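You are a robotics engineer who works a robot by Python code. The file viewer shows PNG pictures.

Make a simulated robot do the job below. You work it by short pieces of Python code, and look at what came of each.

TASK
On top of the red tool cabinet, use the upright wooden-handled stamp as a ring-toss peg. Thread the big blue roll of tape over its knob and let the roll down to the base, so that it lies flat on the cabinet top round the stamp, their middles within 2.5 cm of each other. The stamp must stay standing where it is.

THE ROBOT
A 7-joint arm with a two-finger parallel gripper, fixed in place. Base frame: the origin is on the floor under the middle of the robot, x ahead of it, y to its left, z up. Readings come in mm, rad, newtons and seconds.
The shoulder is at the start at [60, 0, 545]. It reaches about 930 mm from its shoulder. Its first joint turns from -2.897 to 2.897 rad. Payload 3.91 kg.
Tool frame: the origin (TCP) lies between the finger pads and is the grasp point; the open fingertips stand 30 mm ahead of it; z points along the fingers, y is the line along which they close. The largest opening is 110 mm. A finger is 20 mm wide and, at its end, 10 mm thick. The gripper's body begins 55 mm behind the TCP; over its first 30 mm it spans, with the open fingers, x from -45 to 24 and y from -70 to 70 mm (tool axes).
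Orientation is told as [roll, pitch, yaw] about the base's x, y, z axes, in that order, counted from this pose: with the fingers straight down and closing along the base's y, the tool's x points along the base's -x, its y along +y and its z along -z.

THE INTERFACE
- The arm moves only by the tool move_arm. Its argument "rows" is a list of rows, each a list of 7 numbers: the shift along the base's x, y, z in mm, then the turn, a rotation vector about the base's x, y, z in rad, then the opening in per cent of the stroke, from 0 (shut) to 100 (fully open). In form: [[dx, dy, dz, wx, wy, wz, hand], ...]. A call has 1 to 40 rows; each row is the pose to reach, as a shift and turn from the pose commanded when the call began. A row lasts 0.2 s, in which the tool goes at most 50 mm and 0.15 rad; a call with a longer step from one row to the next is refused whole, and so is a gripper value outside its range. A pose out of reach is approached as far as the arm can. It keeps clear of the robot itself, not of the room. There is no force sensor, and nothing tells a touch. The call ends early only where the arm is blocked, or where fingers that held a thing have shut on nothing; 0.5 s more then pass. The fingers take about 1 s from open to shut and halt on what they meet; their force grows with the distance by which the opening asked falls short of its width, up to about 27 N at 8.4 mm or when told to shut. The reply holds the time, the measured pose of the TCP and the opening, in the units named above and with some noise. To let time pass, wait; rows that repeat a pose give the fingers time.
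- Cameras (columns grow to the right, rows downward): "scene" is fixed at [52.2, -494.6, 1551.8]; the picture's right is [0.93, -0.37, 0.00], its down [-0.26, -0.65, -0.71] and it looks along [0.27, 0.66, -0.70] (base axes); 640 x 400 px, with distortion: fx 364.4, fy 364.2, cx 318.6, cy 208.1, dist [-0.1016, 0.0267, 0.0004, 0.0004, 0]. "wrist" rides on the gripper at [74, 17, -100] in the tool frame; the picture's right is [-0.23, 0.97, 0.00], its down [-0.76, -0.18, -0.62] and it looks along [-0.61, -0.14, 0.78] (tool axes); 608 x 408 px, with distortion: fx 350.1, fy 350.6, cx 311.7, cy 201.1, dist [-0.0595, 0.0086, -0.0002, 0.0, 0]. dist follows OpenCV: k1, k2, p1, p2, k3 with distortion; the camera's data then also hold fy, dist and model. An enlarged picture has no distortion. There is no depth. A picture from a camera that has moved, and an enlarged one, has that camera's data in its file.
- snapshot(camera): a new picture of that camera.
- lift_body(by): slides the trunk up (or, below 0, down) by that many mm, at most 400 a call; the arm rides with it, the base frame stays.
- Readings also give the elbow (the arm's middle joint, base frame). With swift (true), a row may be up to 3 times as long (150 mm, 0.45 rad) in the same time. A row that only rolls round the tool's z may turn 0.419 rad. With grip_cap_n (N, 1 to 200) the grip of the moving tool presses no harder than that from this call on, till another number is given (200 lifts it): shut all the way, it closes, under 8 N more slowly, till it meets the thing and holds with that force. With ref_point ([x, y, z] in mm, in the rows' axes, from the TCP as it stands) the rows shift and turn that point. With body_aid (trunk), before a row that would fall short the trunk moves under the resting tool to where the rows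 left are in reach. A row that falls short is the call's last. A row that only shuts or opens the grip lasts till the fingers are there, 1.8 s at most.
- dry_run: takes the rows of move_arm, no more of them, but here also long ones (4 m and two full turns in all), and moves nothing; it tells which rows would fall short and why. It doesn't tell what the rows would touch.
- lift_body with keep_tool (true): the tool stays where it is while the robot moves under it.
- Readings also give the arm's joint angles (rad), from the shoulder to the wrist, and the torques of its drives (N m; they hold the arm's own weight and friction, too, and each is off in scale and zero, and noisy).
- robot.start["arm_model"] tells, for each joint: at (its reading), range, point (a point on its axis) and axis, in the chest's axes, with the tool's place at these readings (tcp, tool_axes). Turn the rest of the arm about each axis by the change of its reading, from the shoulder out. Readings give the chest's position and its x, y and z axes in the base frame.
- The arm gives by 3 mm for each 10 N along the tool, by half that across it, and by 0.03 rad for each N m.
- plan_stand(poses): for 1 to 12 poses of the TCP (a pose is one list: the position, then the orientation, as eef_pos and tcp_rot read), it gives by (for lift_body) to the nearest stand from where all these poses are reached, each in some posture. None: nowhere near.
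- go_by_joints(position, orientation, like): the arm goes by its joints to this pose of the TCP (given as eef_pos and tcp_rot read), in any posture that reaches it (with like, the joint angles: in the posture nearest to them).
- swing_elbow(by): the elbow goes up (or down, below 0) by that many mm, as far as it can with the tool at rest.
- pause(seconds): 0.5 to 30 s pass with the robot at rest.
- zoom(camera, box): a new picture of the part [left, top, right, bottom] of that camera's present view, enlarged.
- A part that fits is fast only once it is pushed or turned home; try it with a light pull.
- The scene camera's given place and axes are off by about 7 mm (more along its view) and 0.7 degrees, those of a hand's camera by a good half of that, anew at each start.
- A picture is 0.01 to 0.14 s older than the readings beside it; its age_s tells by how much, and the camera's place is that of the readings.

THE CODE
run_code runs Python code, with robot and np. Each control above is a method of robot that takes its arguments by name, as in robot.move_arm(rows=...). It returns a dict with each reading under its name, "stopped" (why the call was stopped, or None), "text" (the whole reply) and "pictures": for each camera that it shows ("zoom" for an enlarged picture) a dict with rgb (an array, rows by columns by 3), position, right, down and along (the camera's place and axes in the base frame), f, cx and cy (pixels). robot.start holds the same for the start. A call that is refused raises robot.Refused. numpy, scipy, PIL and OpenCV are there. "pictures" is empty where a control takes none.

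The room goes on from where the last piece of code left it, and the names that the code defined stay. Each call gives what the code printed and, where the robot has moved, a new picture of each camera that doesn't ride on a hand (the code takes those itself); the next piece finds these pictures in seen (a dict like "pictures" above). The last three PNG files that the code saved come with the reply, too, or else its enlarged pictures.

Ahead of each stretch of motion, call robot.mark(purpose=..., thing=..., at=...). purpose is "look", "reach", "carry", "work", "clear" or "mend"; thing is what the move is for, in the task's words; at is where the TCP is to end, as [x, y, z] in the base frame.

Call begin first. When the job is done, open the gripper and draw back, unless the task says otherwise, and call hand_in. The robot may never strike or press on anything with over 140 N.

Request:
begin()

```text
The code runs in /workdir/runs/start0.
time_s: 0.0
eef_pos: [316.1, 441.9, 829.5]
tcp_rot: [-0.001, 0.001, -0.001]
width: 110.3
joint angles: [-1.131, 0.492, -0.209, 0.648, 0.11, 2.005, 0.993]
joint torques: [-0.19, -17.22, -0.74, -6.25, -0.02, 0.09, 0.08]
elbow: [154.0, 187.0, 857.1]
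trunk travel left (down, up): [-100.0, 90.0]
chest position: [1.2, 2.1, 544.6]
chest axes: [[1.0, 0.0, -0.001], [0.0, 1.0, -0.0036], [0.001, 0.0036, 1.0]]
at 0 s; pictures: scene
```

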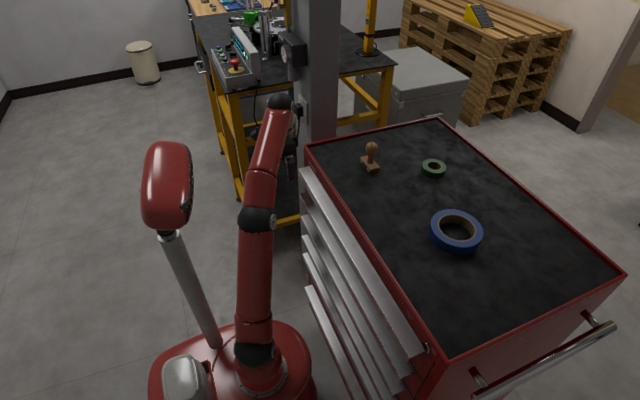

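```python
print({k:v for k,v in robot.start.items() if k!='pictures'})
from PIL import Image
import cv2
def save(p,n): Image.fromarray(p['rgb']).save(n)
def info(p): print({k:v for k,v in p.items() if k!='rgb'}, p['rgb'].shape)
S=robot.start['pictures']['scene']; info(S)
Z1=robot.zoom(camera='scene',box=[335,130,415,190])['pictures']['zoom']; info(Z1); save(Z1,'z1.png')
Z2=robot.zoom(camera='scene',box=[410,195,505,265])['pictures']['zoom']; info(Z2); save(Z2,'z2.png')
W0=robot.snapshot(camera='wrist')['pictures']['wrist']; info(W0); save(W0,'w0.png')
```

```text
{'stopped': None, 'text': 'time_s: 0.0\neef_pos: [316.1, 441.9, 829.5]\ntcp_rot: [-0.001, 0.001, -0.001]\nwidth: 110.3\njoint angles: [-1.131, 0.492, -0.209, 0.648, 0.11, 2.005, 0.993]\njoint torques: [-0.19, -17.22, -0.74, -6.25, -0.02, 0.09, 0.08]\nelbow: [154.0, 187.0, 857.1]\ntrunk travel left (down, up): [-100.0, 90.0]\nchest position: [1.2, 2.1, 544.6]\nchest axes: [[1.0, 0.0, -0.001], [0.0, 1.0, -0.0036], [0.001, 0.0036, 1.0]]', 'time_s': 0.0, 'eef_pos': [316.1, 441.9, 829.5], 'tcp_rot': [-0.001, 0.001, -0.001], 'width': 110.3, 'joint angles': [-1.131, 0.492, -0.209, 0.648, 0.11, 2.005, 0.993], 'joint torques': [-0.19, -17.22, -0.74, -6.25, -0.02, 0.09, 0.08], 'elbow': [154.0, 187.0, 857.1], 'trunk travel left (down, up)': [-100.0, 90.0], 'chest position': [1.2, 2.1, 544.6], 'chest axes': [[1.0, 0.0, -0.001], [0.0, 1.0, -0.0036], [0.001, 0.0036, 1.0]], 'arm_model': {'at': [-1.13132, 0.49288, -0.20926, 0.64822, 0.11065, 2.00521, 0.99362], 'range': [[-2.86234, 2.86234], [-1.46608, 2.05949], [-2.56563, 2.56563], [0.03491, 2.56563], [-2.86234, 2.86234], [-2.00713, 2.00713], [-3.00197, 3.00197]], 'point': [[59.6, -1.4, -167.2], [59.4, -2.0, 0.3], [81.9, 45.8, 99.4], [155.6, 183.5, 313.3], [198.1, 256.0, 394.6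], [314.3, 434.0, 494.8], [314.4, 434.4, 424.8]], 'axis': [[0.001, 0.0036, -1.0], [-0.905, 0.4254, 0.0006], [0.2004, 0.425, 0.8828], [-0.8073, 0.5821, -0.097], [0.4948, 0.7573, 0.4262], [-0.8379, 0.5458, 0.0029], [0.0007, 0.0065, -1.0]], 'slides': [False, False, False, False, False, False, False], 'tcp': [314.5, 435.3, 289.8], 'tool_axes': [[-1.0, 0.0003, -0.0007], [0.0003, 1.0, 0.0065], [0.0007, 0.0065, -1.0]]}}
{'position': array([  52.2, -494.6, 1551.8]), 'right': array([ 0.9282, -0.372 ,  0.    ]), 'down': array([-0.2603, -0.6494, -0.7145]), 'along': array([ 0.2658,  0.6632, -0.6996]), 'f': 364.4, 'cx': 318.6, 'cy': 208.1, 'fy': 364.2, 'dist': array([-0.1016,  0.0267,  0.0004,  0.0004,  0.    ]), 'model': 'radial', 'age_s': 0.127} (400, 640, 3)
{'position': array([  52.2, -494.6, 1551.8]), 'right': array([ 0.9282, -0.372 ,  0.    ]), 'down': array([-0.2603, -0.6494, -0.7145]), 'along': array([ 0.2658,  0.6632, -0.6996]), 'f': 2372.7, 'cx': -50.8, 'cy': 514.9, 'age_s': 0.127} (397, 640, 3)
{'position': array([  52.2, -494.6, 1551.8]), 'right': array([ 0.9282, -0.372 ,  0.    ]), 'down': array([-0.2603, -0.6494, -0.7145]), 'along': array([ 0.2658,  0.6632, -0.6996]), 'f': 2007.9, 'cx': -461.6, 'cy': 74.2, 'age_s': 0.127} (397, 640, 3)
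{'position': array([241.6, 458. , 931.3]), 'right': array([0.2275, 0.9738, 0.0017]), 'down': array([ 0.7616, -0.179 ,  0.6229]), 'along': array([ 0.6068, -0.1405, -0.7824]), 'f': 350.1, 'cx': 311.7, 'cy': 201.1, 'fy': 350.6, 'dist': array([-0.0595,  0.0086, -0.0002,  0.    ,  0.    ]), 'model': 'radial', 'age_s': 0.121} (408, 608, 3)
at 0 s; pictures: z1.png, z2.png, w0.png
```

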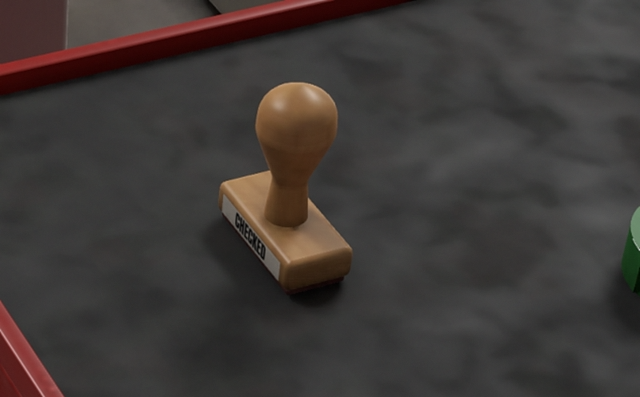

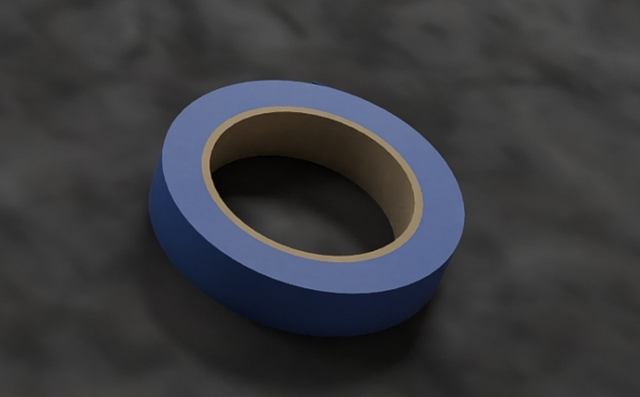

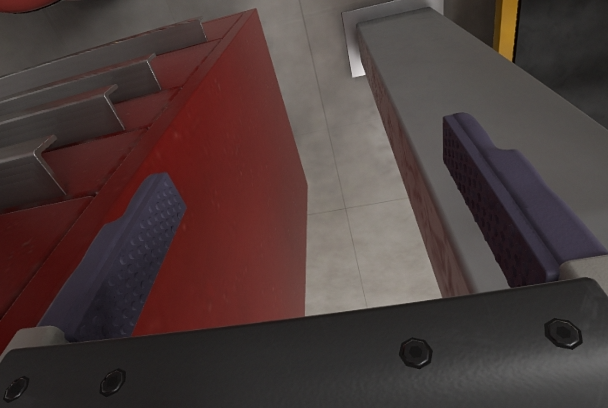

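```python
Z3=robot.zoom(camera='scene',box=[230,80,390,240])['pictures']['zoom']; info(Z3); save(Z3,'z3.png')
Z4=robot.zoom(camera='scene',box=[280,100,640,400])['pictures']['zoom']; info(Z4); save(Z4,'z4.png')
Image.fromarray(S['rgb']).resize((1600,1000),Image.LANCZOS).save('s.png')
```

```text
{'position': array([  52.2, -494.6, 1551.8]), 'right': array([ 0.9282, -0.372 ,  0.    ]), 'down': array([-0.2603, -0.6494, -0.7145]), 'along': array([ 0.2658,  0.6632, -0.6996]), 'f': 888.6, 'cx': 341.6, 'cy': 318.5, 'age_s': 0.127} (397, 640, 3)
{'position': array([  52.2, -494.6, 1551.8]), 'right': array([ 0.9282, -0.372 ,  0.    ]), 'down': array([-0.2603, -0.6494, -0.7145]), 'along': array([ 0.2658,  0.6632, -0.6996]), 'f': 442.6, 'cx': 187.8, 'cy': 142.2, 'age_s': 0.127} (397, 640, 3)
at 0 s; pictures: z3.png, z4.png, s.png
```

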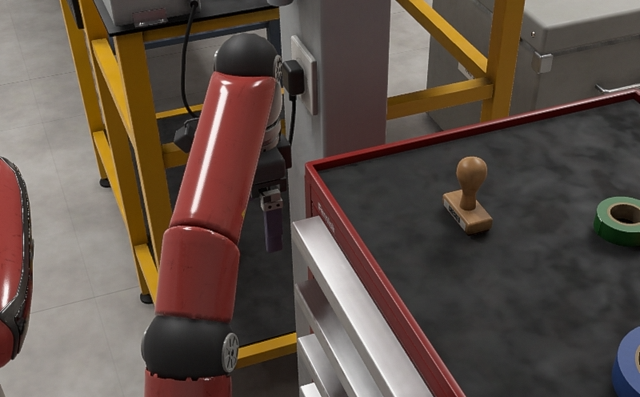

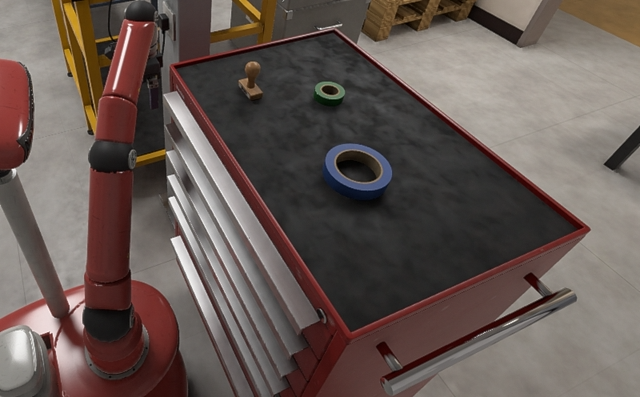

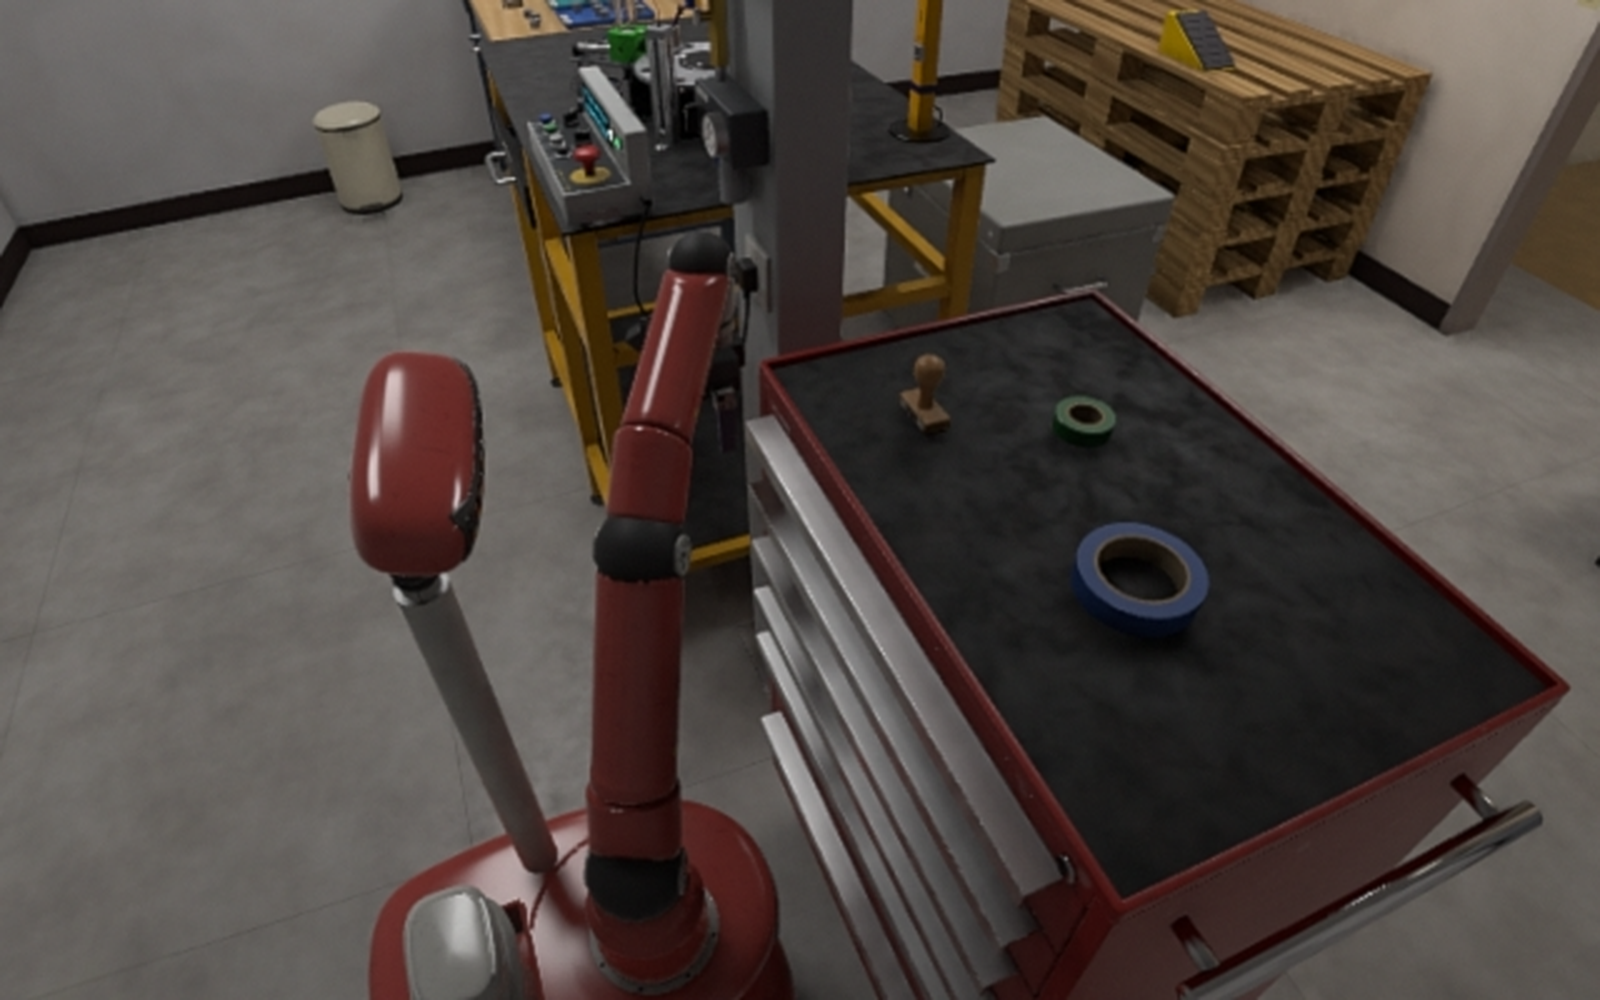

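```python
def ray(p,u,v):
    if 'dist' in p:
        K=np.array([[p['f'],0,p['cx']],[0,p['fy'],p['cy']],[0,0,1]])
        x,y=cv2.undistortPointsIter(np.array([[[u,v]]],float),K,np.array(p['dist']),None,None,(3,50,1e-9))[0,0]
    else:
        x,y=(u-p['cx'])/p['f'],(v-p['cy'])/p['f']
    d=x*np.array(p['right'])+y*np.array(p['down'])+np.array(p['along'])
    return np.array(p['position'],float),d/np.linalg.norm(d)
def atz(p,u,v,z):
    o,d=ray(p,u,v); return o+d*(z-o[2])/d[2]
def proj(p,P):
    P=np.atleast_2d(P)-p['position']
    z=P@p['along']; x=P@p['right']/z; y=P@p['down']/z
    if 'dist' in p:
        k1,k2,p1,p2,k3=p['dist']; r=x*x+y*y; s=1+k1*r+k2*r*r
        x,y=x*s+2*p1*x*y+p2*(r+2*x*x), y*s+p1*(r+2*y*y)+2*p2*x*y
    return np.c_[p['cx']+p['f']*x,p['cy']+p.get('fy',p['f'])*y]
np.set_printoptions(precision=2,suppress=True)
for z in [850,900,950,1000]:
    print(z,[atz(Z4,*uv,z)[:2] for uv in [(170,66),(337,29),(590,229),(349,337)]], 'blue',atz(Z2,313,185,z+15)[:2],'stamp',atz(Z1,285,240,z-10)[:2])
for uv in [(255,10),(150,135),(50,265),(307,182),(305,310)]:
    o,d=ray(W0,*uv); print(uv,d,d[1]/d[0], atz(W0,*uv,130))
for uv in [(341,12),(352,77),(358,25),(430,8),(440,290),(600,125)]:
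    o,d=ray(W0,*uv); print('pillar',uv,d,d[1]/d[0], atz(W0,*uv,0))
print(proj(Z3,[[316,442-60,800],[316,442+60,800]]))
```

```text
850 [array([384.83, 466.91]), array([928.36, 461.16]), array([ 936.61, -329.29]), array([ 390.82, -327.19])] blue [618.64 -44.94] stamp [545.33 296.79]
900 [array([361.13, 398.41]), array([865.94, 393.06]), array([ 873.6 , -341.07]), array([ 366.7 , -339.12])] blue [577.4  -77.67] stamp [510.69 241.2 ]
950 [array([337.43, 329.91]), array([803.51, 324.97]), array([ 810.59, -352.84]), array([ 342.57, -351.05])] blue [ 536.16 -110.41] stamp [476.05 185.61]
1000 [array([313.74, 261.4 ]), array([741.09, 256.88]), array([ 747.58, -364.62]), array([ 318.45, -362.97])] blue [ 494.93 -143.15] stamp [441.41 130.02]
(255, 10) [ 0.13 -0.17 -0.98] -1.38004294475233 [345.42 314.73 130.  ]
(150, 135) [ 0.32 -0.5  -0.8 ] -1.5873344162419876 [556.4  -41.69 130.  ]
(50, 265) [ 0.45 -0.73 -0.52] -1.6154652682161743 [ 932.79 -658.6   130.  ]
(307, 182) [ 0.56 -0.14 -0.82] -0.25579810339885006 [793.47 316.83 130.  ]
(305, 310) [ 0.8  -0.21 -0.56] -0.25604343120210443 [1387.24  164.67  130.  ]
pillar (341, 12) [ 0.18  0.04 -0.98] 0.1953293601544811 [414.1  491.69   0.  ]
pillar (352, 77) [ 0.34  0.03 -0.94] 0.1006358034321391 [576.72 491.73   0.  ]
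pillar (358, 25) [ 0.22  0.07 -0.97] 0.3282847227281144 [452.22 527.14   0.  ]
pillar (430, 8) [ 0.21  0.25 -0.94] 1.1640258219720192 [451.78 702.65   0.  ]
pillar (440, 290) [ 0.81  0.16 -0.57] 0.1970429268568921 [1569.33  719.62    0.  ]
pillar (600, 125) [ 0.47  0.55 -0.69] 1.1694434101668216 [ 877.94 1202.16   -0.  ]
[[280.29 242.45]
 [252.62 192.18]]
at 0 s; pictures: none, as the robot has not moved
```

```python
Z5=robot.zoom(camera='scene',box=[345,136,397,178])['pictures']['zoom']; info(Z5)
Z6=robot.zoom(camera='scene',box=[265,125,320,190])['pictures']['zoom']; info(Z6)
def big(p,n,s=2,box=None,pts=None):
    im=Image.fromarray(p['rgb'])
    if box is None: box=(0,0,im.width,im.height)
    im=im.crop(box); im=im.resize((int(im.width*s),int(im.height*s)),Image.BICUBIC)
    a=np.array(im)
    if pts is not None:
        for u,v in pts:
            cv2.circle(a,(int(round((u-box[0]+.5)*s-.5)),int(round((v-box[1]+.5)*s-.5))),1,(0,255,0),-1)
    Image.fromarray(a).save(n)
big(Z5,'z5.png');big(Z6,'z6.png');big(Z2,'z2.png')
```

```text
{'position': array([  52.2, -494.6, 1551.8]), 'right': array([ 0.93, -0.37,  0.  ]), 'down': array([-0.26, -0.65, -0.71]), 'along': array([ 0.27,  0.66, -0.7 ]), 'f': 3393.3, 'cx': -171.3, 'cy': 677.4, 'age_s': 0.127} (397, 640, 3)
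{'position': array([  52.2, -494.6, 1551.8]), 'right': array([ 0.93, -0.37,  0.  ]), 'down': array([-0.26, -0.65, -0.71]), 'along': array([ 0.27,  0.66, -0.7 ]), 'f': 2201.3, 'cx': 478.9, 'cy': 506.3, 'age_s': 0.127} (397, 640, 3)
at 0 s; pictures: z5.png, z6.png, z2.png
```

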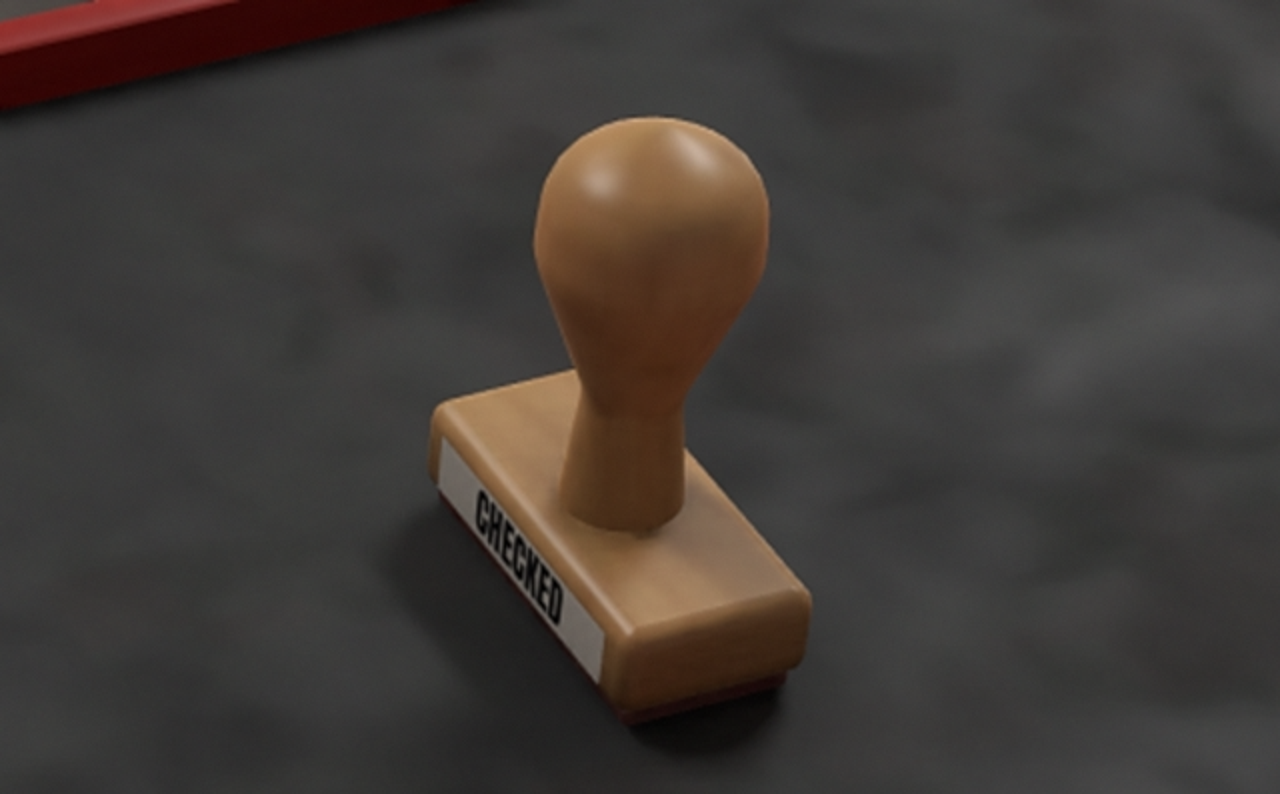

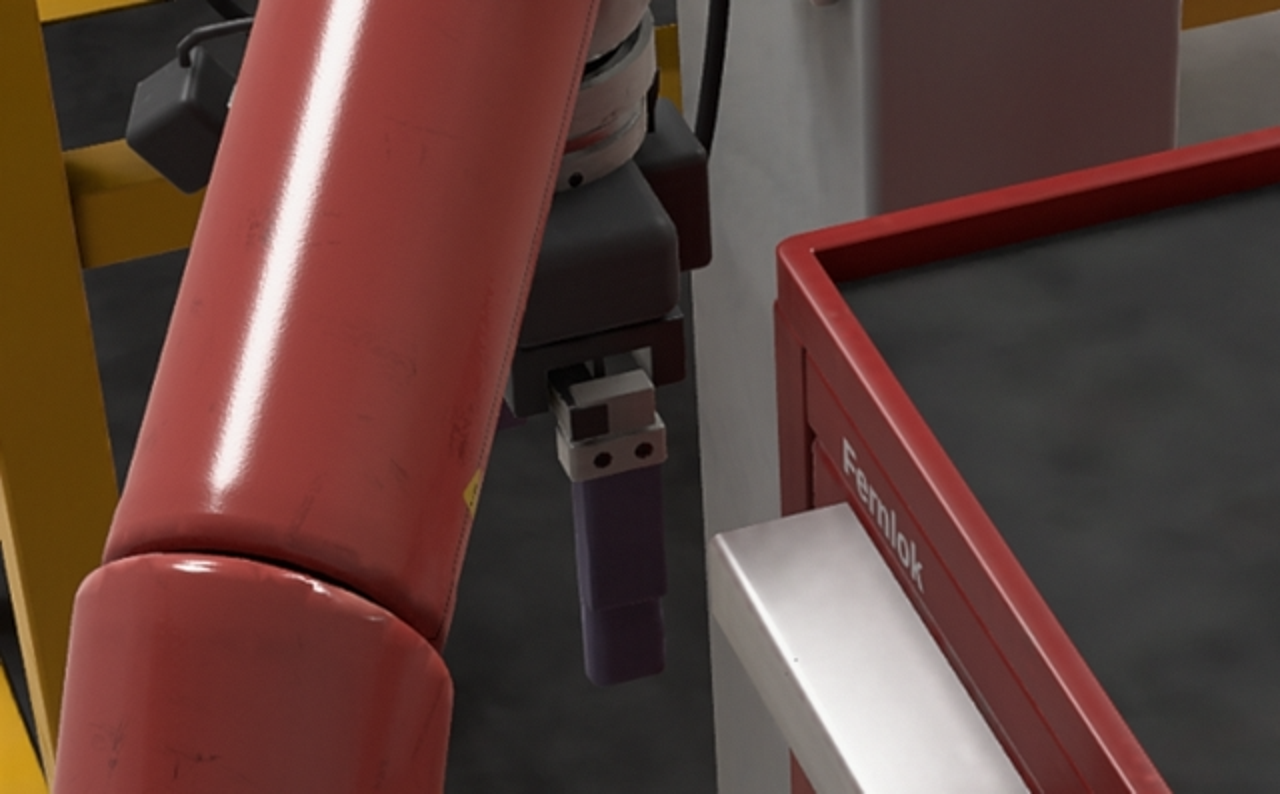

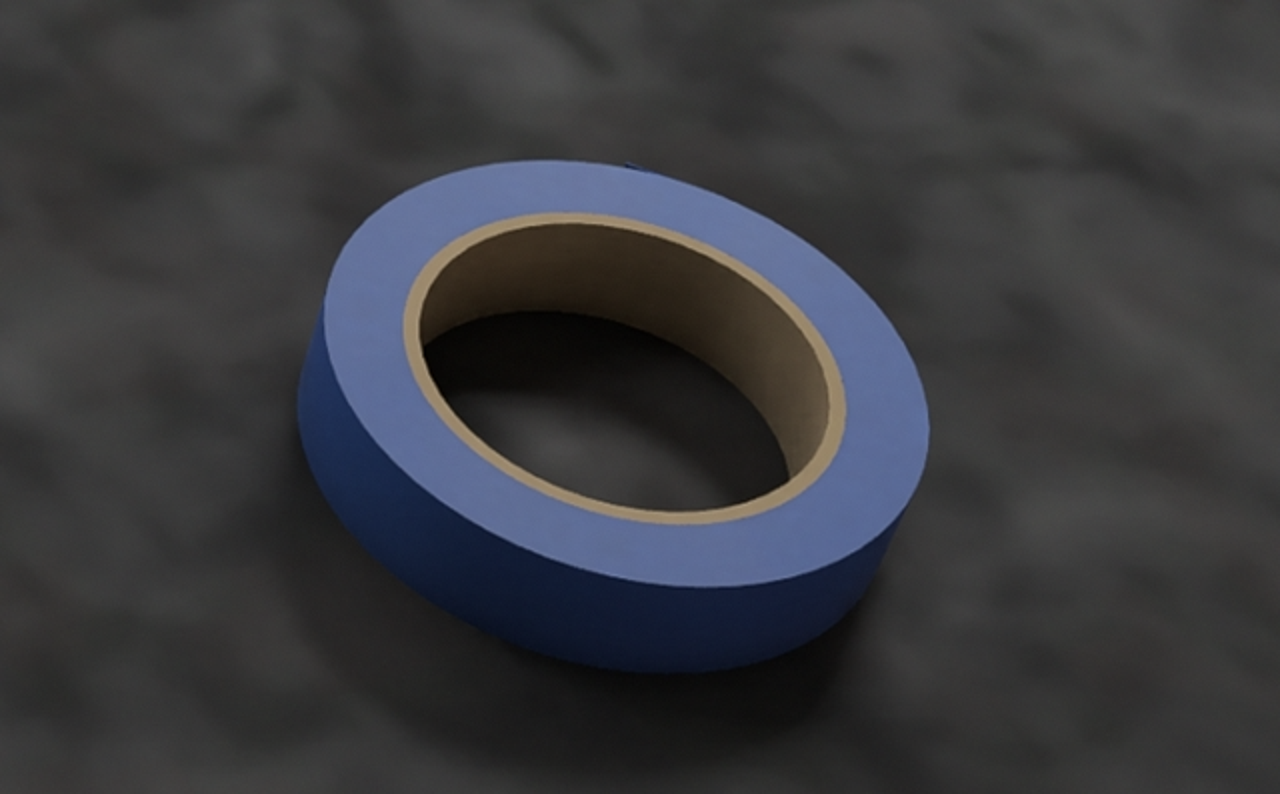

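```python
from scipy.optimize import least_squares
from scipy.spatial.transform import Rotation as Rot
def fitc(P):
    P=np.array(P)[:,:2]
    r=least_squares(lambda q:np.linalg.norm(P-q[:2],axis=1)-q[2],[*P.mean(0),40]); return r.x,np.abs(r.fun).max()
h=lambda L:[((u+.5)/2-.5,(v+.5)/2-.5) for u,v in L]
outer=h([(324,312),(360,224),(450,172),(560,160),(700,188),(850,276),(929,425),(880,535),(700,587),(560,561),(420,480)])
inner=h([(420,325),(470,247),(575,222),(700,251),(800,331),(829,410),(790,482),(680,512),(560,488),(460,416)])
botin=h([(428,343),(540,311),(660,337),(750,402),(789,476)])
botout=h([(670,674),(560,655),(400,580),(320,493),(800,642)])
ZT=949
for nm,L in [('o',outer),('i',inner)]: print(nm,fitc([atz(Z2,*q,ZT+24) for q in L]))
for z in [ZT-2,ZT,ZT+2]:
  for nm,L in [('bo',botout),('bi',botin)]: print(z,nm,fitc([atz(Z2,*q,z) for q in L]))
top=h([(436,404),(626,640),(812,591)])
for q in top: print('top',atz(Z5,*q,ZT+19))
for q in h([(622,726),(786,685)]): print('bot',atz(Z5,*q,ZT))
print('neck',atz(Z5,*h([(621,490)])[0],ZT+19))
for dz in [55,60,65,70]:
    c=atz(Z5,*h([(652,228)])[0],ZT+dz); print(dz,c,(c-Z5['position'])@Z5['along']*117/2/Z5['f'])
# finger profile
for uv in [(625,683),(625,603),(618,471),(618,436),(615,392)]:
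    o,d=ray(Z6,*h([uv])[0]); print([ (o+d*(y-o[1])/d[1]).round(1) for y in (377,372)])
ZW=robot.zoom(camera='wrist',box=[420,100,608,300])['pictures']['zoom']; big(ZW,'zw.png')
```

```text
o (array([ 530.36, -113.51,   56.61]), np.float64(0.6684895150777663))
i (array([ 530.32, -113.57,   38.39]), np.float64(0.3613789154948819))
947 bo (array([ 531.23, -111.83,   57.74]), np.float64(0.6394713939830154))
947 bi (array([ 530.24, -113.85,   38.63]), np.float64(0.1461365013647722))
949 bo (array([ 529.65, -113.09,   57.55]), np.float64(0.6373567403667479))
949 bi (array([ 528.66, -115.11,   38.5 ]), np.float64(0.14565324565551663))
951 bo (array([ 528.07, -114.36,   57.35]), np.float64(0.6352420868436042))
951 bi (array([ 527.08, -116.37,   38.37]), np.float64(0.14516998996966635))
top [450.24 198.4  968.  ]
top [450.23 139.97 968.  ]
top [479.31 140.06 968.  ]
bot [453.65 143.63 949.  ]
bot [479.41 143.15 949.  ]
neck [465.43 170.47 968.  ]
55 [ 471.83  181.13 1004.  ] 16.25584288112008
60 [ 468.    174.96 1009.  ] 16.10746899575024
65 [ 464.17  168.79 1014.  ] 15.959095110380392
70 [ 460.34  162.63 1019.  ] 15.810721225010548
[array([305.5, 377. , 790.9]), array([304. , 372. , 795.3])]
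[array([307. , 377. , 817.9]), array([305.5, 372. , 822.1])]
[array([307.5, 377. , 861.2]), array([306. , 372. , 865.2])]
[array([308.1, 377. , 872.2]), array([306.7, 372. , 876.1])]
[array([308.1, 377. , 885.9]), array([306.6, 372. , 889.8])]
at 0 s; pictures: zw.png
```

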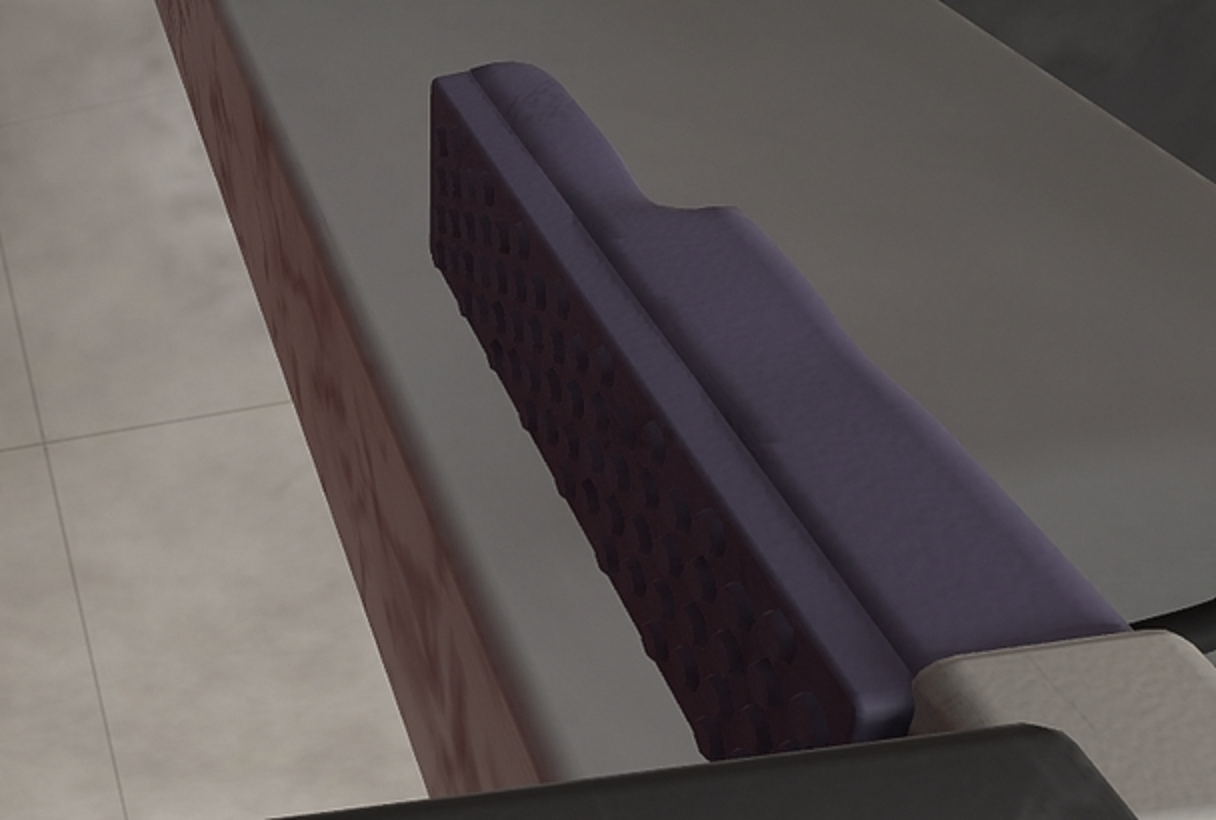

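```python
M=robot.start['arm_model']
R0=np.diag([-1.,1,-1])
def Rof(tilt,az): return Rot.from_euler('xyz',[0,np.radians(tilt),np.radians(az-180)]).as_matrix()@R0
def rpy(R): return Rot.from_matrix(R@R0.T).as_euler('xyz')
def Rread(r): return Rot.from_euler('xyz',r['tcp_rot']).as_matrix()@R0
AX=np.array(M['axis']);PT=np.array(M['point']);Q0=np.array(M['at']);RG=np.array(M['range'])
CH=np.array(robot.start['chest axes']).T; CP=np.array(robot.start['chest position'])
def fk(q,lift=0):
    R=np.eye(3);t=np.zeros(3);pts=[]
    for i in range(7):
        pts.append(R@PT[i]+t)
        Ri=Rot.from_rotvec(AX[i]/np.linalg.norm(AX[i])*(q[i]-Q0[i])).as_matrix()
        t=R@(PT[i]-Ri@PT[i])+t; R=R@Ri
    pts.append(R@np.array(M['tcp'])+t)
    return np.array(pts)@CH.T+CP+[0,0,lift], CH@R@np.array(M['tool_axes']).T
def ik(p,R,q,lift=90):
    def f(x):
        P,Rr=fk(x,lift); return np.r_[P[-1]-p,300*Rot.from_matrix(Rr@R.T).as_rotvec(),0.5*(x-q)]
    r=least_squares(f,np.clip(q,RG[:,0]+1e-3,RG[:,1]-1e-3),bounds=(RG[:,0],RG[:,1])); return r.x,np.linalg.norm(r.fun[:6])
for tilt in [0,30,40,45,50,55]:
    for az in [90,80]:
        R=Rof(tilt,az); p=np.array([470,169,1085])-46*R[:,1]-15*np.array([np.cos(np.radians(az)),np.sin(np.radians(az)),0])
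        q,e=ik(p,R,np.array([0,.4,0,.6,0,1.8,1.5]))
        ps=robot.plan_stand(poses=[[*p,*rpy(R)],[*(p-[0,0,100]),*rpy(R)]])
        print(tilt,az,q,round(e,1),ps['text'][:150])
for tilt in [45,50]:
    for az in [0,30,45,60,80]:
        R=Rof(tilt,az); p=np.array([535,-113,1030])-46*R[:,1]-15*np.array([np.cos(np.radians(az)),np.sin(np.radians(az)),0])
        q,e=ik(p,R,np.array([0,.4,0,.6,0,1.8,1.5]))
        print('pick',tilt,az,q,round(e,1))
```

```text
0 90 [-0.4   0.13  0.    0.83 -0.    2.01  1.97] 77.7 by: None
0 80 [-0.42  0.13  0.    0.83 -0.    2.01  2.17] 78.0 by: None
30 90 [0.47 0.37 1.33 0.62 0.   2.01 2.35] 17.2 by: None
30 80 [0.36 0.34 1.17 0.56 0.   2.01 2.47] 5.0 by: None
40 90 [0.2  0.25 0.47 0.63 0.63 2.01 2.16] 0.0 by: None
40 80 [-0.01  0.14  0.12  0.77  0.69  1.9   2.21] 0.0 by: None
45 90 [0.08 0.19 0.15 0.76 0.84 1.97 2.07] 0.0 by: None
45 80 [0.01 0.09 0.08 0.88 0.78 1.83 2.16] 0.0 by: None
50 90 [0.09 0.15 0.11 0.86 0.93 1.92 2.03] 0.0 by: None
50 80 [0.01 0.05 0.04 0.98 0.87 1.77 2.11] 0.0 by: None
55 90 [0.1  0.11 0.07 0.96 1.02 1.87 1.98] 0.0 by: None
55 80 [0.01 0.02 0.   1.07 0.96 1.72 2.06] 0.0 by: None
pick 45 0 [ 0.15 -0.06 -0.06  1.25  0.15  1.18  2.94] 0.0
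pick 45 30 [ 0.23  0.01 -0.23  1.17  0.64  1.48  2.26] 0.0
pick 45 45 [ 0.35  0.11 -0.22  1.05  0.79  1.71  2.02] 0.0
pick 45 60 [ 0.52  0.25 -0.09  0.87  0.88  1.93  1.86] 0.0
pick 45 80 [1.06 0.66 1.56 0.64 0.   2.01 2.08] 13.9
pick 50 0 [ 0.19 -0.11 -0.02  1.34  0.19  1.06  2.91] 0.0
pick 50 30 [ 0.23 -0.03 -0.24  1.25  0.71  1.4   2.2 ] 0.0
pick 50 45 [ 0.35  0.08 -0.24  1.13  0.87  1.65  1.97] 0.0
pick 50 60 [ 0.52  0.22 -0.12  0.95  0.96  1.9   1.83] 0.0
pick 50 80 [1.04 0.71 1.61 0.6  0.   2.01 2.13] 5.2
at 0 s; pictures: scene
```

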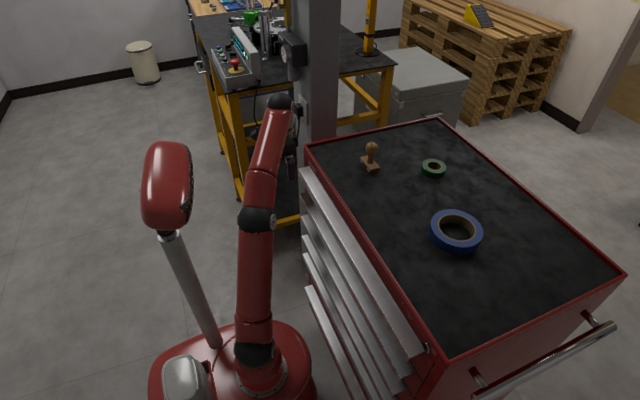

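```python
print(ps)
def gp(c,tilt,az,off=46,back=15):
    R=Rof(tilt,az); return np.array(c,float)-off*R[:,1]-back*np.array([np.cos(np.radians(az)),np.sin(np.radians(az)),0]),R
for tilt in [35,45,55,65]:
  for az in [30,60,75,85]:
    out=[]
    for z in [985,1075]:
        p,R=gp([470,169,z],tilt,az)
        out.append(robot.plan_stand(poses=[[*map(float,p),*map(float,rpy(R))]])['text'])
    print(tilt,az,out)
p0=np.array(robot.start['eef_pos']);Rs=Rread(robot.start)
p,R=gp([470,169,1075],45,80)
print(robot.dry_run(rows=[[*(p-p0),*Rot.from_matrix(R@Rs.T).as_rotvec(),50]])['text'])
```

```text
{'stopped': None, 'text': 'by: None', 'by': None, 'pictures': {}}
35 30 ['by: 0.0', 'by: None']
35 60 ['by: 0.0', 'by: None']
35 75 ['by: None', 'by: None']
35 85 ['by: None', 'by: None']
45 30 ['by: 0.0', 'by: None']
45 60 ['by: 0.0', 'by: None']
45 75 ['by: 0.0', 'by: None']
45 85 ['by: 0.0', 'by: None']
55 30 ['by: 0.0', 'by: None']
55 60 ['by: 0.0', 'by: None']
55 75 ['by: 0.0', 'by: None']
55 85 ['by: 0.0', 'by: None']
65 30 ['by: 0.0', 'by: 0.0']
65 60 ['by: 0.0', 'by: 0.0']
65 75 ['by: 0.0', 'by: None']
65 85 ['by: 0.0', 'by: None']
would fall short: row 1 (row 1: joint 6 at its end (1 is at the shoulder); short by 226.0 mm and 1.1 rad; the last pose is in reach with the trunk moved by 50.0 mm; with body_aid the robot looks for a place from which the rows are in reach)
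at 0 s; pictures: scene
```

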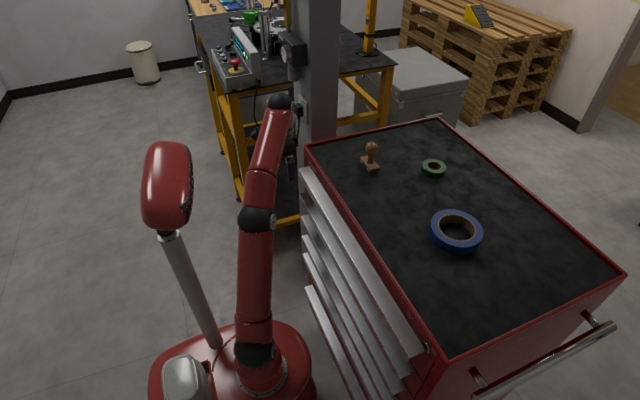

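```python
Z7=robot.zoom(camera='scene',box=[250,15,350,135])['pictures']['zoom']; big(Z7,'z7.png')
print(proj(Z7,fk(Q0)[0])*2)
```

```text
[[ 410.6  2281.93]
 [ 370.82 2133.05]
 [ 365.66 1914.08]
 [ 390.77 1318.96]
 [ 421.34 1043.74]
 [ 538.11  585.04]
 [ 548.03  719.29]
 [ 564.61  946.89]]
at 0 s; pictures: z7.png
```

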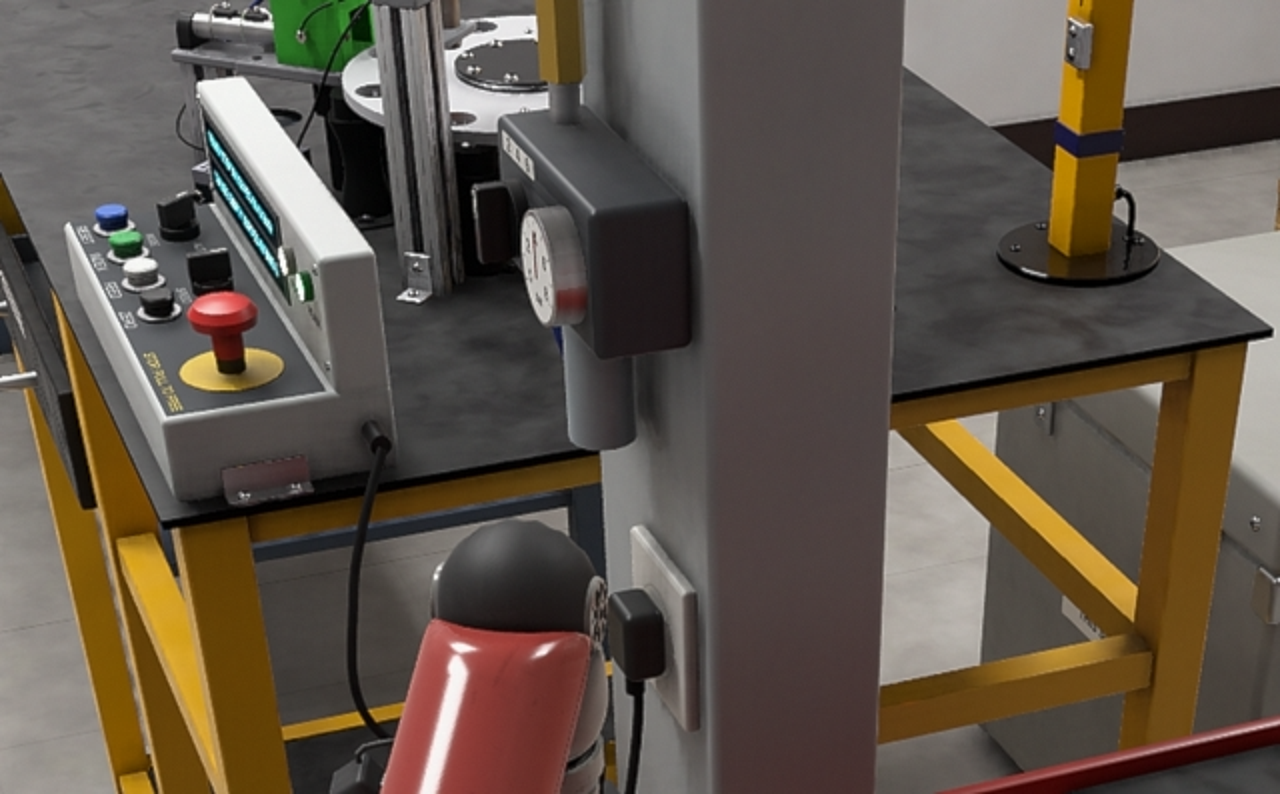

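```python
o,d=ray(Z7,*h([(707,500)])[0])
t=(458+0.197*(o[0]-241.6)-o[1])/(d[1]-0.197*d[0]); C=o+t*d; print('pillar corner',C)
for nm,uv in [('box back top',(688,203)),('box back bot',(690,345)),('plug',(664,650))]:
    o,d=ray(Z7,*h([uv])[0]); print(nm,o+d*(C[0]-o[0])/d[0])
o,d=ray(Z7,*h([(688,203)])[0]); yb=(o+d*(C[0]-o[0])/d[0])[1]
for nm,uv,y in [('box front',(598,357),yb),('gauge',(545,325),yb+20),('bowl',(602,448),yb+40),('plug',(612,650),yb+20)]:
    o,d=ray(Z7,*h([uv])[0]); print(nm,o+d*(y-o[1])/d[1])
```

```text
pillar corner [ 419.39  493.02 1034.94]
box back top [ 419.39  510.79 1168.39]
box back bot [ 419.39  512.28 1103.36]
plug [419.39 564.12 916.43]
box front [ 373.27  510.79 1105.51]
gauge [ 354.64  530.79 1115.62]
bowl [ 385.73  550.79 1042.1 ]
plug [379.21 530.79 942.47]
at 0 s; pictures: none, as the robot has not moved
```

```python
robot.mark(purpose='reach',thing='big blue roll of tape',at=[490,-92,985])
r=robot.lift_body(by=90); print(r['text'])
W1=robot.snapshot(camera='wrist')['pictures']['wrist']; big(W1,'w1.png')
```

```text
time_s: 1.6
eef_pos: [316.6, 441.3, 921.1]
tcp_rot: [-0.002, 0.001, -0.001]
width: 110.3
joint angles: [-1.131, 0.492, -0.208, 0.649, 0.11, 2.005, 0.995]
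joint torques: [0.27, -16.91, -0.43, -6.25, -0.02, 0.18, 0.06]
elbow: [156.5, 185.4, 945.8]
trunk travel left (down, up): [-190.0, 0.0]
chest position: [0.3, 2.2, 634.2]
chest axes: [[1.0, 0.0, -0.0011], [0.0, 1.0, -0.0037], [0.0011, 0.0037, 1.0]]
at 2 s; pictures: scene, w1.png
```

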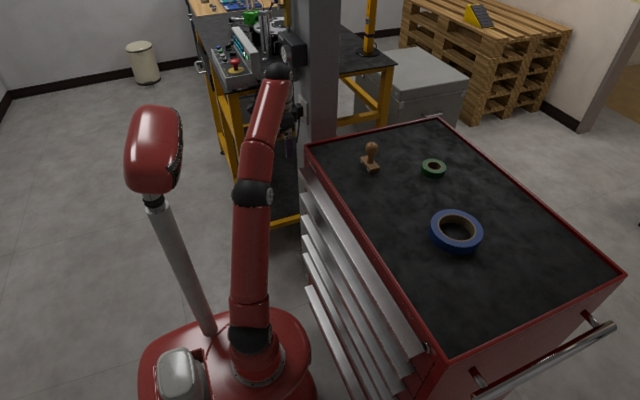

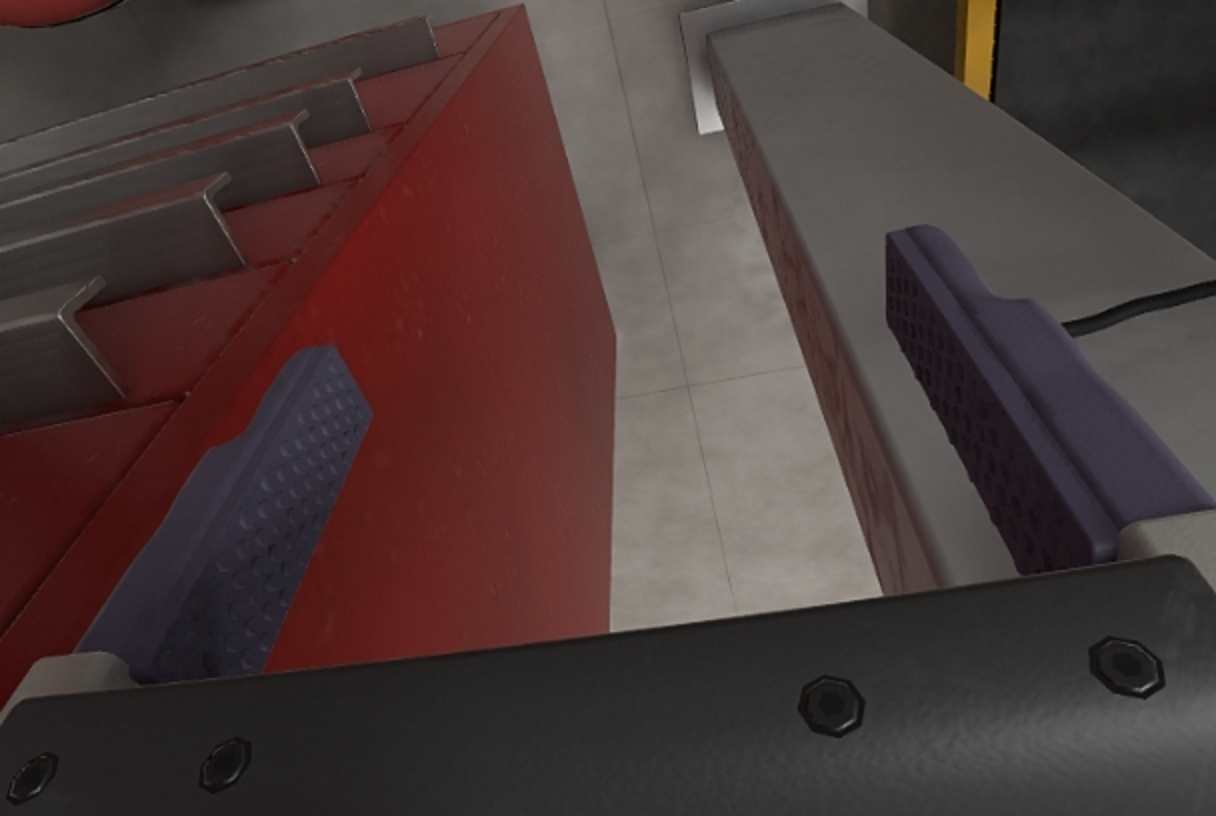

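```python
from scipy.interpolate import CubicSpline, PchipInterpolator
cur_p=np.array([316.1,441.9,919.5]); cur_R=Rof(0,180)
cur_p=(cur_p+np.array(r['eef_pos']))/2
def Rgen(tilt,az,camaz):
    a=np.radians(az); ax=np.array([np.sin(a),-np.cos(a),0])
    return Rot.from_rotvec(ax*np.radians(tilt)).as_matrix()@Rof(0,camaz)
assert np.allclose(Rgen(45,60,60),Rof(45,60))
def torows(path): return [[*map(float,p-cur_p),*map(float,Rot.from_matrix(R@cur_R.T).as_rotvec()),float(g)] for p,R,g in path]
def steps(path):
    pp=[(cur_p,cur_R,0)]+path
    return np.array([[np.linalg.norm(b[0]-a[0]),Rot.from_matrix(b[1]@a[1].T).magnitude()] for a,b in zip(pp,pp[1:])])
def boxpts(lo,hi,n=5): return np.array(np.meshgrid(*[np.linspace(a,b,n) for a,b in zip(lo,hi)])).reshape(3,-1).T
def hand(g):
    w=g*1.1/2
    return np.r_[boxpts([-10,w,-55],[10,w+15,30]),boxpts([-10,-w-15,-55],[10,-w,30]),boxpts([-50,-70,-110],[30,70,-55]),boxpts([50,-10,-135],[105,45,-80]),boxpts([-40,-40,-245],[40,40,-110])]
OBS={'cab':([330,-355,0],[800,320,962]),'handles':([295,-340,0],[335,305,930]),'pillar':([415,490,0],[540,700,2500]),'reg':([350,505,1030],[420,680,1300]),'plug':([375,520,700],[420,600,960]),'stamp':([448,140,949],[492,200,1032])}
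def clear(p,R,g):
    P=hand(g)@R.T+p
    return {k:int(np.linalg.norm(np.maximum(np.maximum(np.array(lo)-P,P-np.array(hi)),0),axis=1).min()) for k,(lo,hi) in OBS.items()}
K=np.array([[*cur_p,0,65,180,100],[305,405,1000,22,62,135,85],[345,295,1075,40,60,85,60],[430,140,1095,45,60,60,45]])
sp=CubicSpline([0,.36,.72,1],K,bc_type='natural')
N=20
def ease(N,a=0.2):
    t=(np.arange(N)+.5)/N; v=np.minimum(1,np.minimum(t,1-t)/a+.15); return np.cumsum(v)/v.sum()
path=[(k[:3],Rgen(*k[3:6]),np.clip(k[6],0,100)) for k in sp(ease(N))]
st=steps(path); q=Q0
for (p,R,g),s in zip(path,st):
    q,e=ik(p,R,q); print(p.round(),s,q,round(e,1),clear(p,R,g))
print(robot.dry_run(rows=torows(path))['text'])
```

```text
[315. 441. 924.] [3.71 0.04] [-1.14  0.49 -0.21  0.65  0.11  1.99  1.03] 0.0 {'cab': 50, 'handles': 65, 'pillar': 47, 'reg': 0, 'plug': 24, 'stamp': 187}
[314. 439. 930.] [7.08 0.07] [-1.15  0.46 -0.22  0.68  0.12  1.96  1.09] 0.0 {'cab': 46, 'handles': 63, 'pillar': 45, 'reg': 4, 'plug': 35, 'stamp': 184}
[311. 435. 940.] [10.5   0.11] [-1.16  0.42 -0.24  0.71  0.12  1.92  1.18] 0.0 {'cab': 42, 'handles': 62, 'pillar': 43, 'reg': 14, 'plug': 43, 'stamp': 181}
[309. 431. 953.] [13.72  0.14] [-1.18  0.37 -0.26  0.76  0.12  1.86  1.3 ] 0.0 {'cab': 41, 'handles': 60, 'pillar': 44, 'reg': 26, 'plug': 42, 'stamp': 181}
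[306. 425. 966.] [14.07  0.14] [-1.2   0.32 -0.28  0.8   0.12  1.81  1.43] 0.0 {'cab': 45, 'handles': 61, 'pillar': 52, 'reg': 34, 'plug': 45, 'stamp': 182}
[305. 419. 979.] [14.67  0.14] [-1.22  0.27 -0.29  0.84  0.12  1.76  1.55] 0.0 {'cab': 54, 'handles': 64, 'pillar': 66, 'reg': 43, 'plug': 53, 'stamp': 187}
[305. 411. 992.] [15.6   0.15] [-1.24  0.23 -0.31  0.87  0.12  1.7   1.68] 0.0 {'cab': 67, 'handles': 66, 'pillar': 67, 'reg': 49, 'plug': 65, 'stamp': 191}
[ 305.  401. 1006.] [16.92  0.15] [-1.25  0.18 -0.32  0.91  0.11  1.66  1.82] 0.0 {'cab': 71, 'handles': 70, 'pillar': 73, 'reg': 57, 'plug': 82, 'stamp': 188}
[ 308.  389. 1019.] [18.52  0.16] [-1.26  0.13 -0.34  0.94  0.11  1.61  1.95] 0.0 {'cab': 69, 'handles': 74, 'pillar': 80, 'reg': 70, 'plug': 104, 'stamp': 177}
[ 312.  374. 1033.] [20.23  0.16] [-1.26  0.08 -0.35  0.97  0.1   1.57  2.08] 0.0 {'cab': 67, 'handles': 78, 'pillar': 92, 'reg': 90, 'plug': 129, 'stamp': 159}
[ 317.  357. 1046.] [22.14  0.16] [-1.25  0.04 -0.36  1.    0.11  1.54  2.21] 0.0 {'cab': 64, 'handles': 83, 'pillar': 109, 'reg': 100, 'plug': 155, 'stamp': 137}
[ 325.  338. 1058.] [24.37  0.15] [-1.23 -0.   -0.38  1.02  0.12  1.51  2.31] 0.0 {'cab': 64, 'handles': 88, 'pillar': 131, 'reg': 119, 'plug': 182, 'stamp': 118}
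[ 335.  315. 1068.] [27.    0.14] [-1.21 -0.04 -0.4   1.04  0.14  1.49  2.4 ] 0.0 {'cab': 68, 'handles': 96, 'pillar': 152, 'reg': 149, 'plug': 204, 'stamp': 101}
[ 348.  289. 1077.] [30.1   0.12] [-1.17 -0.07 -0.44  1.05  0.18  1.48  2.45] 0.0 {'cab': 75, 'handles': 105, 'pillar': 177, 'reg': 178, 'plug': 224, 'stamp': 91}
[ 363.  260. 1083.] [33.43  0.11] [-1.14 -0.09 -0.5   1.06  0.23  1.48  2.48] 0.0 {'cab': 83, 'handles': 115, 'pillar': 207, 'reg': 208, 'plug': 246, 'stamp': 72}
[ 380.  228. 1088.] [36.29  0.1 ] [-1.09 -0.1  -0.57  1.05  0.3   1.51  2.48] 0.0 {'cab': 90, 'handles': 123, 'pillar': 230, 'reg': 236, 'plug': 273, 'stamp': 44}
[ 399.  195. 1091.] [38.42  0.09] [-1.04 -0.09 -0.67  1.03  0.4   1.55  2.45] 0.0 {'cab': 96, 'handles': 133, 'pillar': 256, 'reg': 267, 'plug': 304, 'stamp': 34}
[ 414.  168. 1093.] [30.74  0.06] [-0.99 -0.06 -0.75  1.    0.5   1.6   2.42] 0.0 {'cab': 100, 'handles': 142, 'pillar': 279, 'reg': 293, 'plug': 329, 'stamp': 34}
[ 425.  150. 1094.] [21.08  0.04] [-0.94 -0.02 -0.82  0.97  0.58  1.64  2.4 ] 0.0 {'cab': 103, 'handles': 148, 'pillar': 296, 'reg': 311, 'plug': 347, 'stamp': 34}
[ 430.  140. 1095.] [11.08  0.02] [-0.91 -0.   -0.85  0.96  0.63  1.66  2.38] 0.0 {'cab': 104, 'handles': 152, 'pillar': 305, 'reg': 320, 'plug': 356, 'stamp': 34}
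every row is in reach
at 2 s; pictures: scene
```

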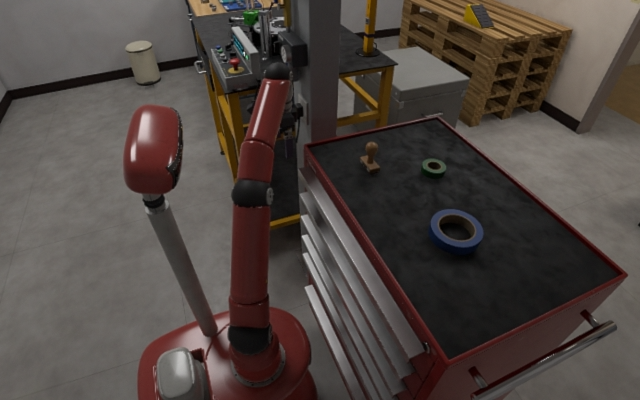

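```python
path=[(k[:3],Rgen(*k[3:6]),np.clip(k[6],0,100)) for k in sp(ease(23))]
print(steps(path).max(0))
rest=[(*gp(c,45,az,45.5,11),40) for c,az in [([535,-113,1040],45),([535,-113,982],45),([525,-60,1050],55),([490,70,1080],75),([470,169,1080],88),([470,169,982],88)]]
d=robot.dry_run(rows=torows(path+rest))['text']; print(d)
def go(path,**kw):
    global cur_p,cur_R
    r=robot.move_arm(rows=torows(path),**kw); print(r['text'],r['stopped'])
    cur_p,cur_R=np.array(path[-1][0]),path[-1][1]
    print('err',np.array(r['eef_pos'])-cur_p,Rot.from_matrix(Rread(r)@cur_R.T).as_rotvec()*1000)
    return r
if 'every row' in d:
    r=go(path)
    W2=robot.snapshot(camera='wrist')['pictures']['wrist']; big(W2,'w2.png'); info(W2)
```

```text
[32.83  0.14]
every row is in reach
time_s: 7.3
eef_pos: [428.5, 138.4, 1097.6]
tcp_rot: [-0.006, 0.784, -2.096]
width: 50.0
joint angles: [-0.827, 0.003, -0.794, 0.941, 0.653, 1.686, 2.381]
joint torques: [0.21, -4.91, -0.05, -5.7, 0.51, -0.46, 0.05]
elbow: [98.2, 1.9, 1007.8]
joints allow a turn about the tool's z of: [0.524, -5.236]
trunk travel left (down, up): [-190.0, 0.0]
chest position: [0.8, 0.4, 634.5]
chest axes: [[1.0, 0.0, -0.0009], [0.0, 1.0, -0.0012], [0.0009, 0.0012, 1.0]] None
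err [-1.5 -1.6  2.6] [0.92 4.38 2.63]
{'position': array([ 434.5,  112.3, 1219.8]), 'right': array([ 0.76, -0.63, -0.16]), 'down': array([-0.64, -0.76, -0.1 ]), 'along': array([-0.07,  0.18, -0.98]), 'f': 350.1, 'cx': 311.7, 'cy': 201.1, 'fy': 350.6, 'dist': array([-0.06,  0.01, -0.  ,  0.  ,  0.  ]), 'model': 'radial', 'age_s': 0.12} (408, 608, 3)
at 7 s; pictures: scene, w2.png
```

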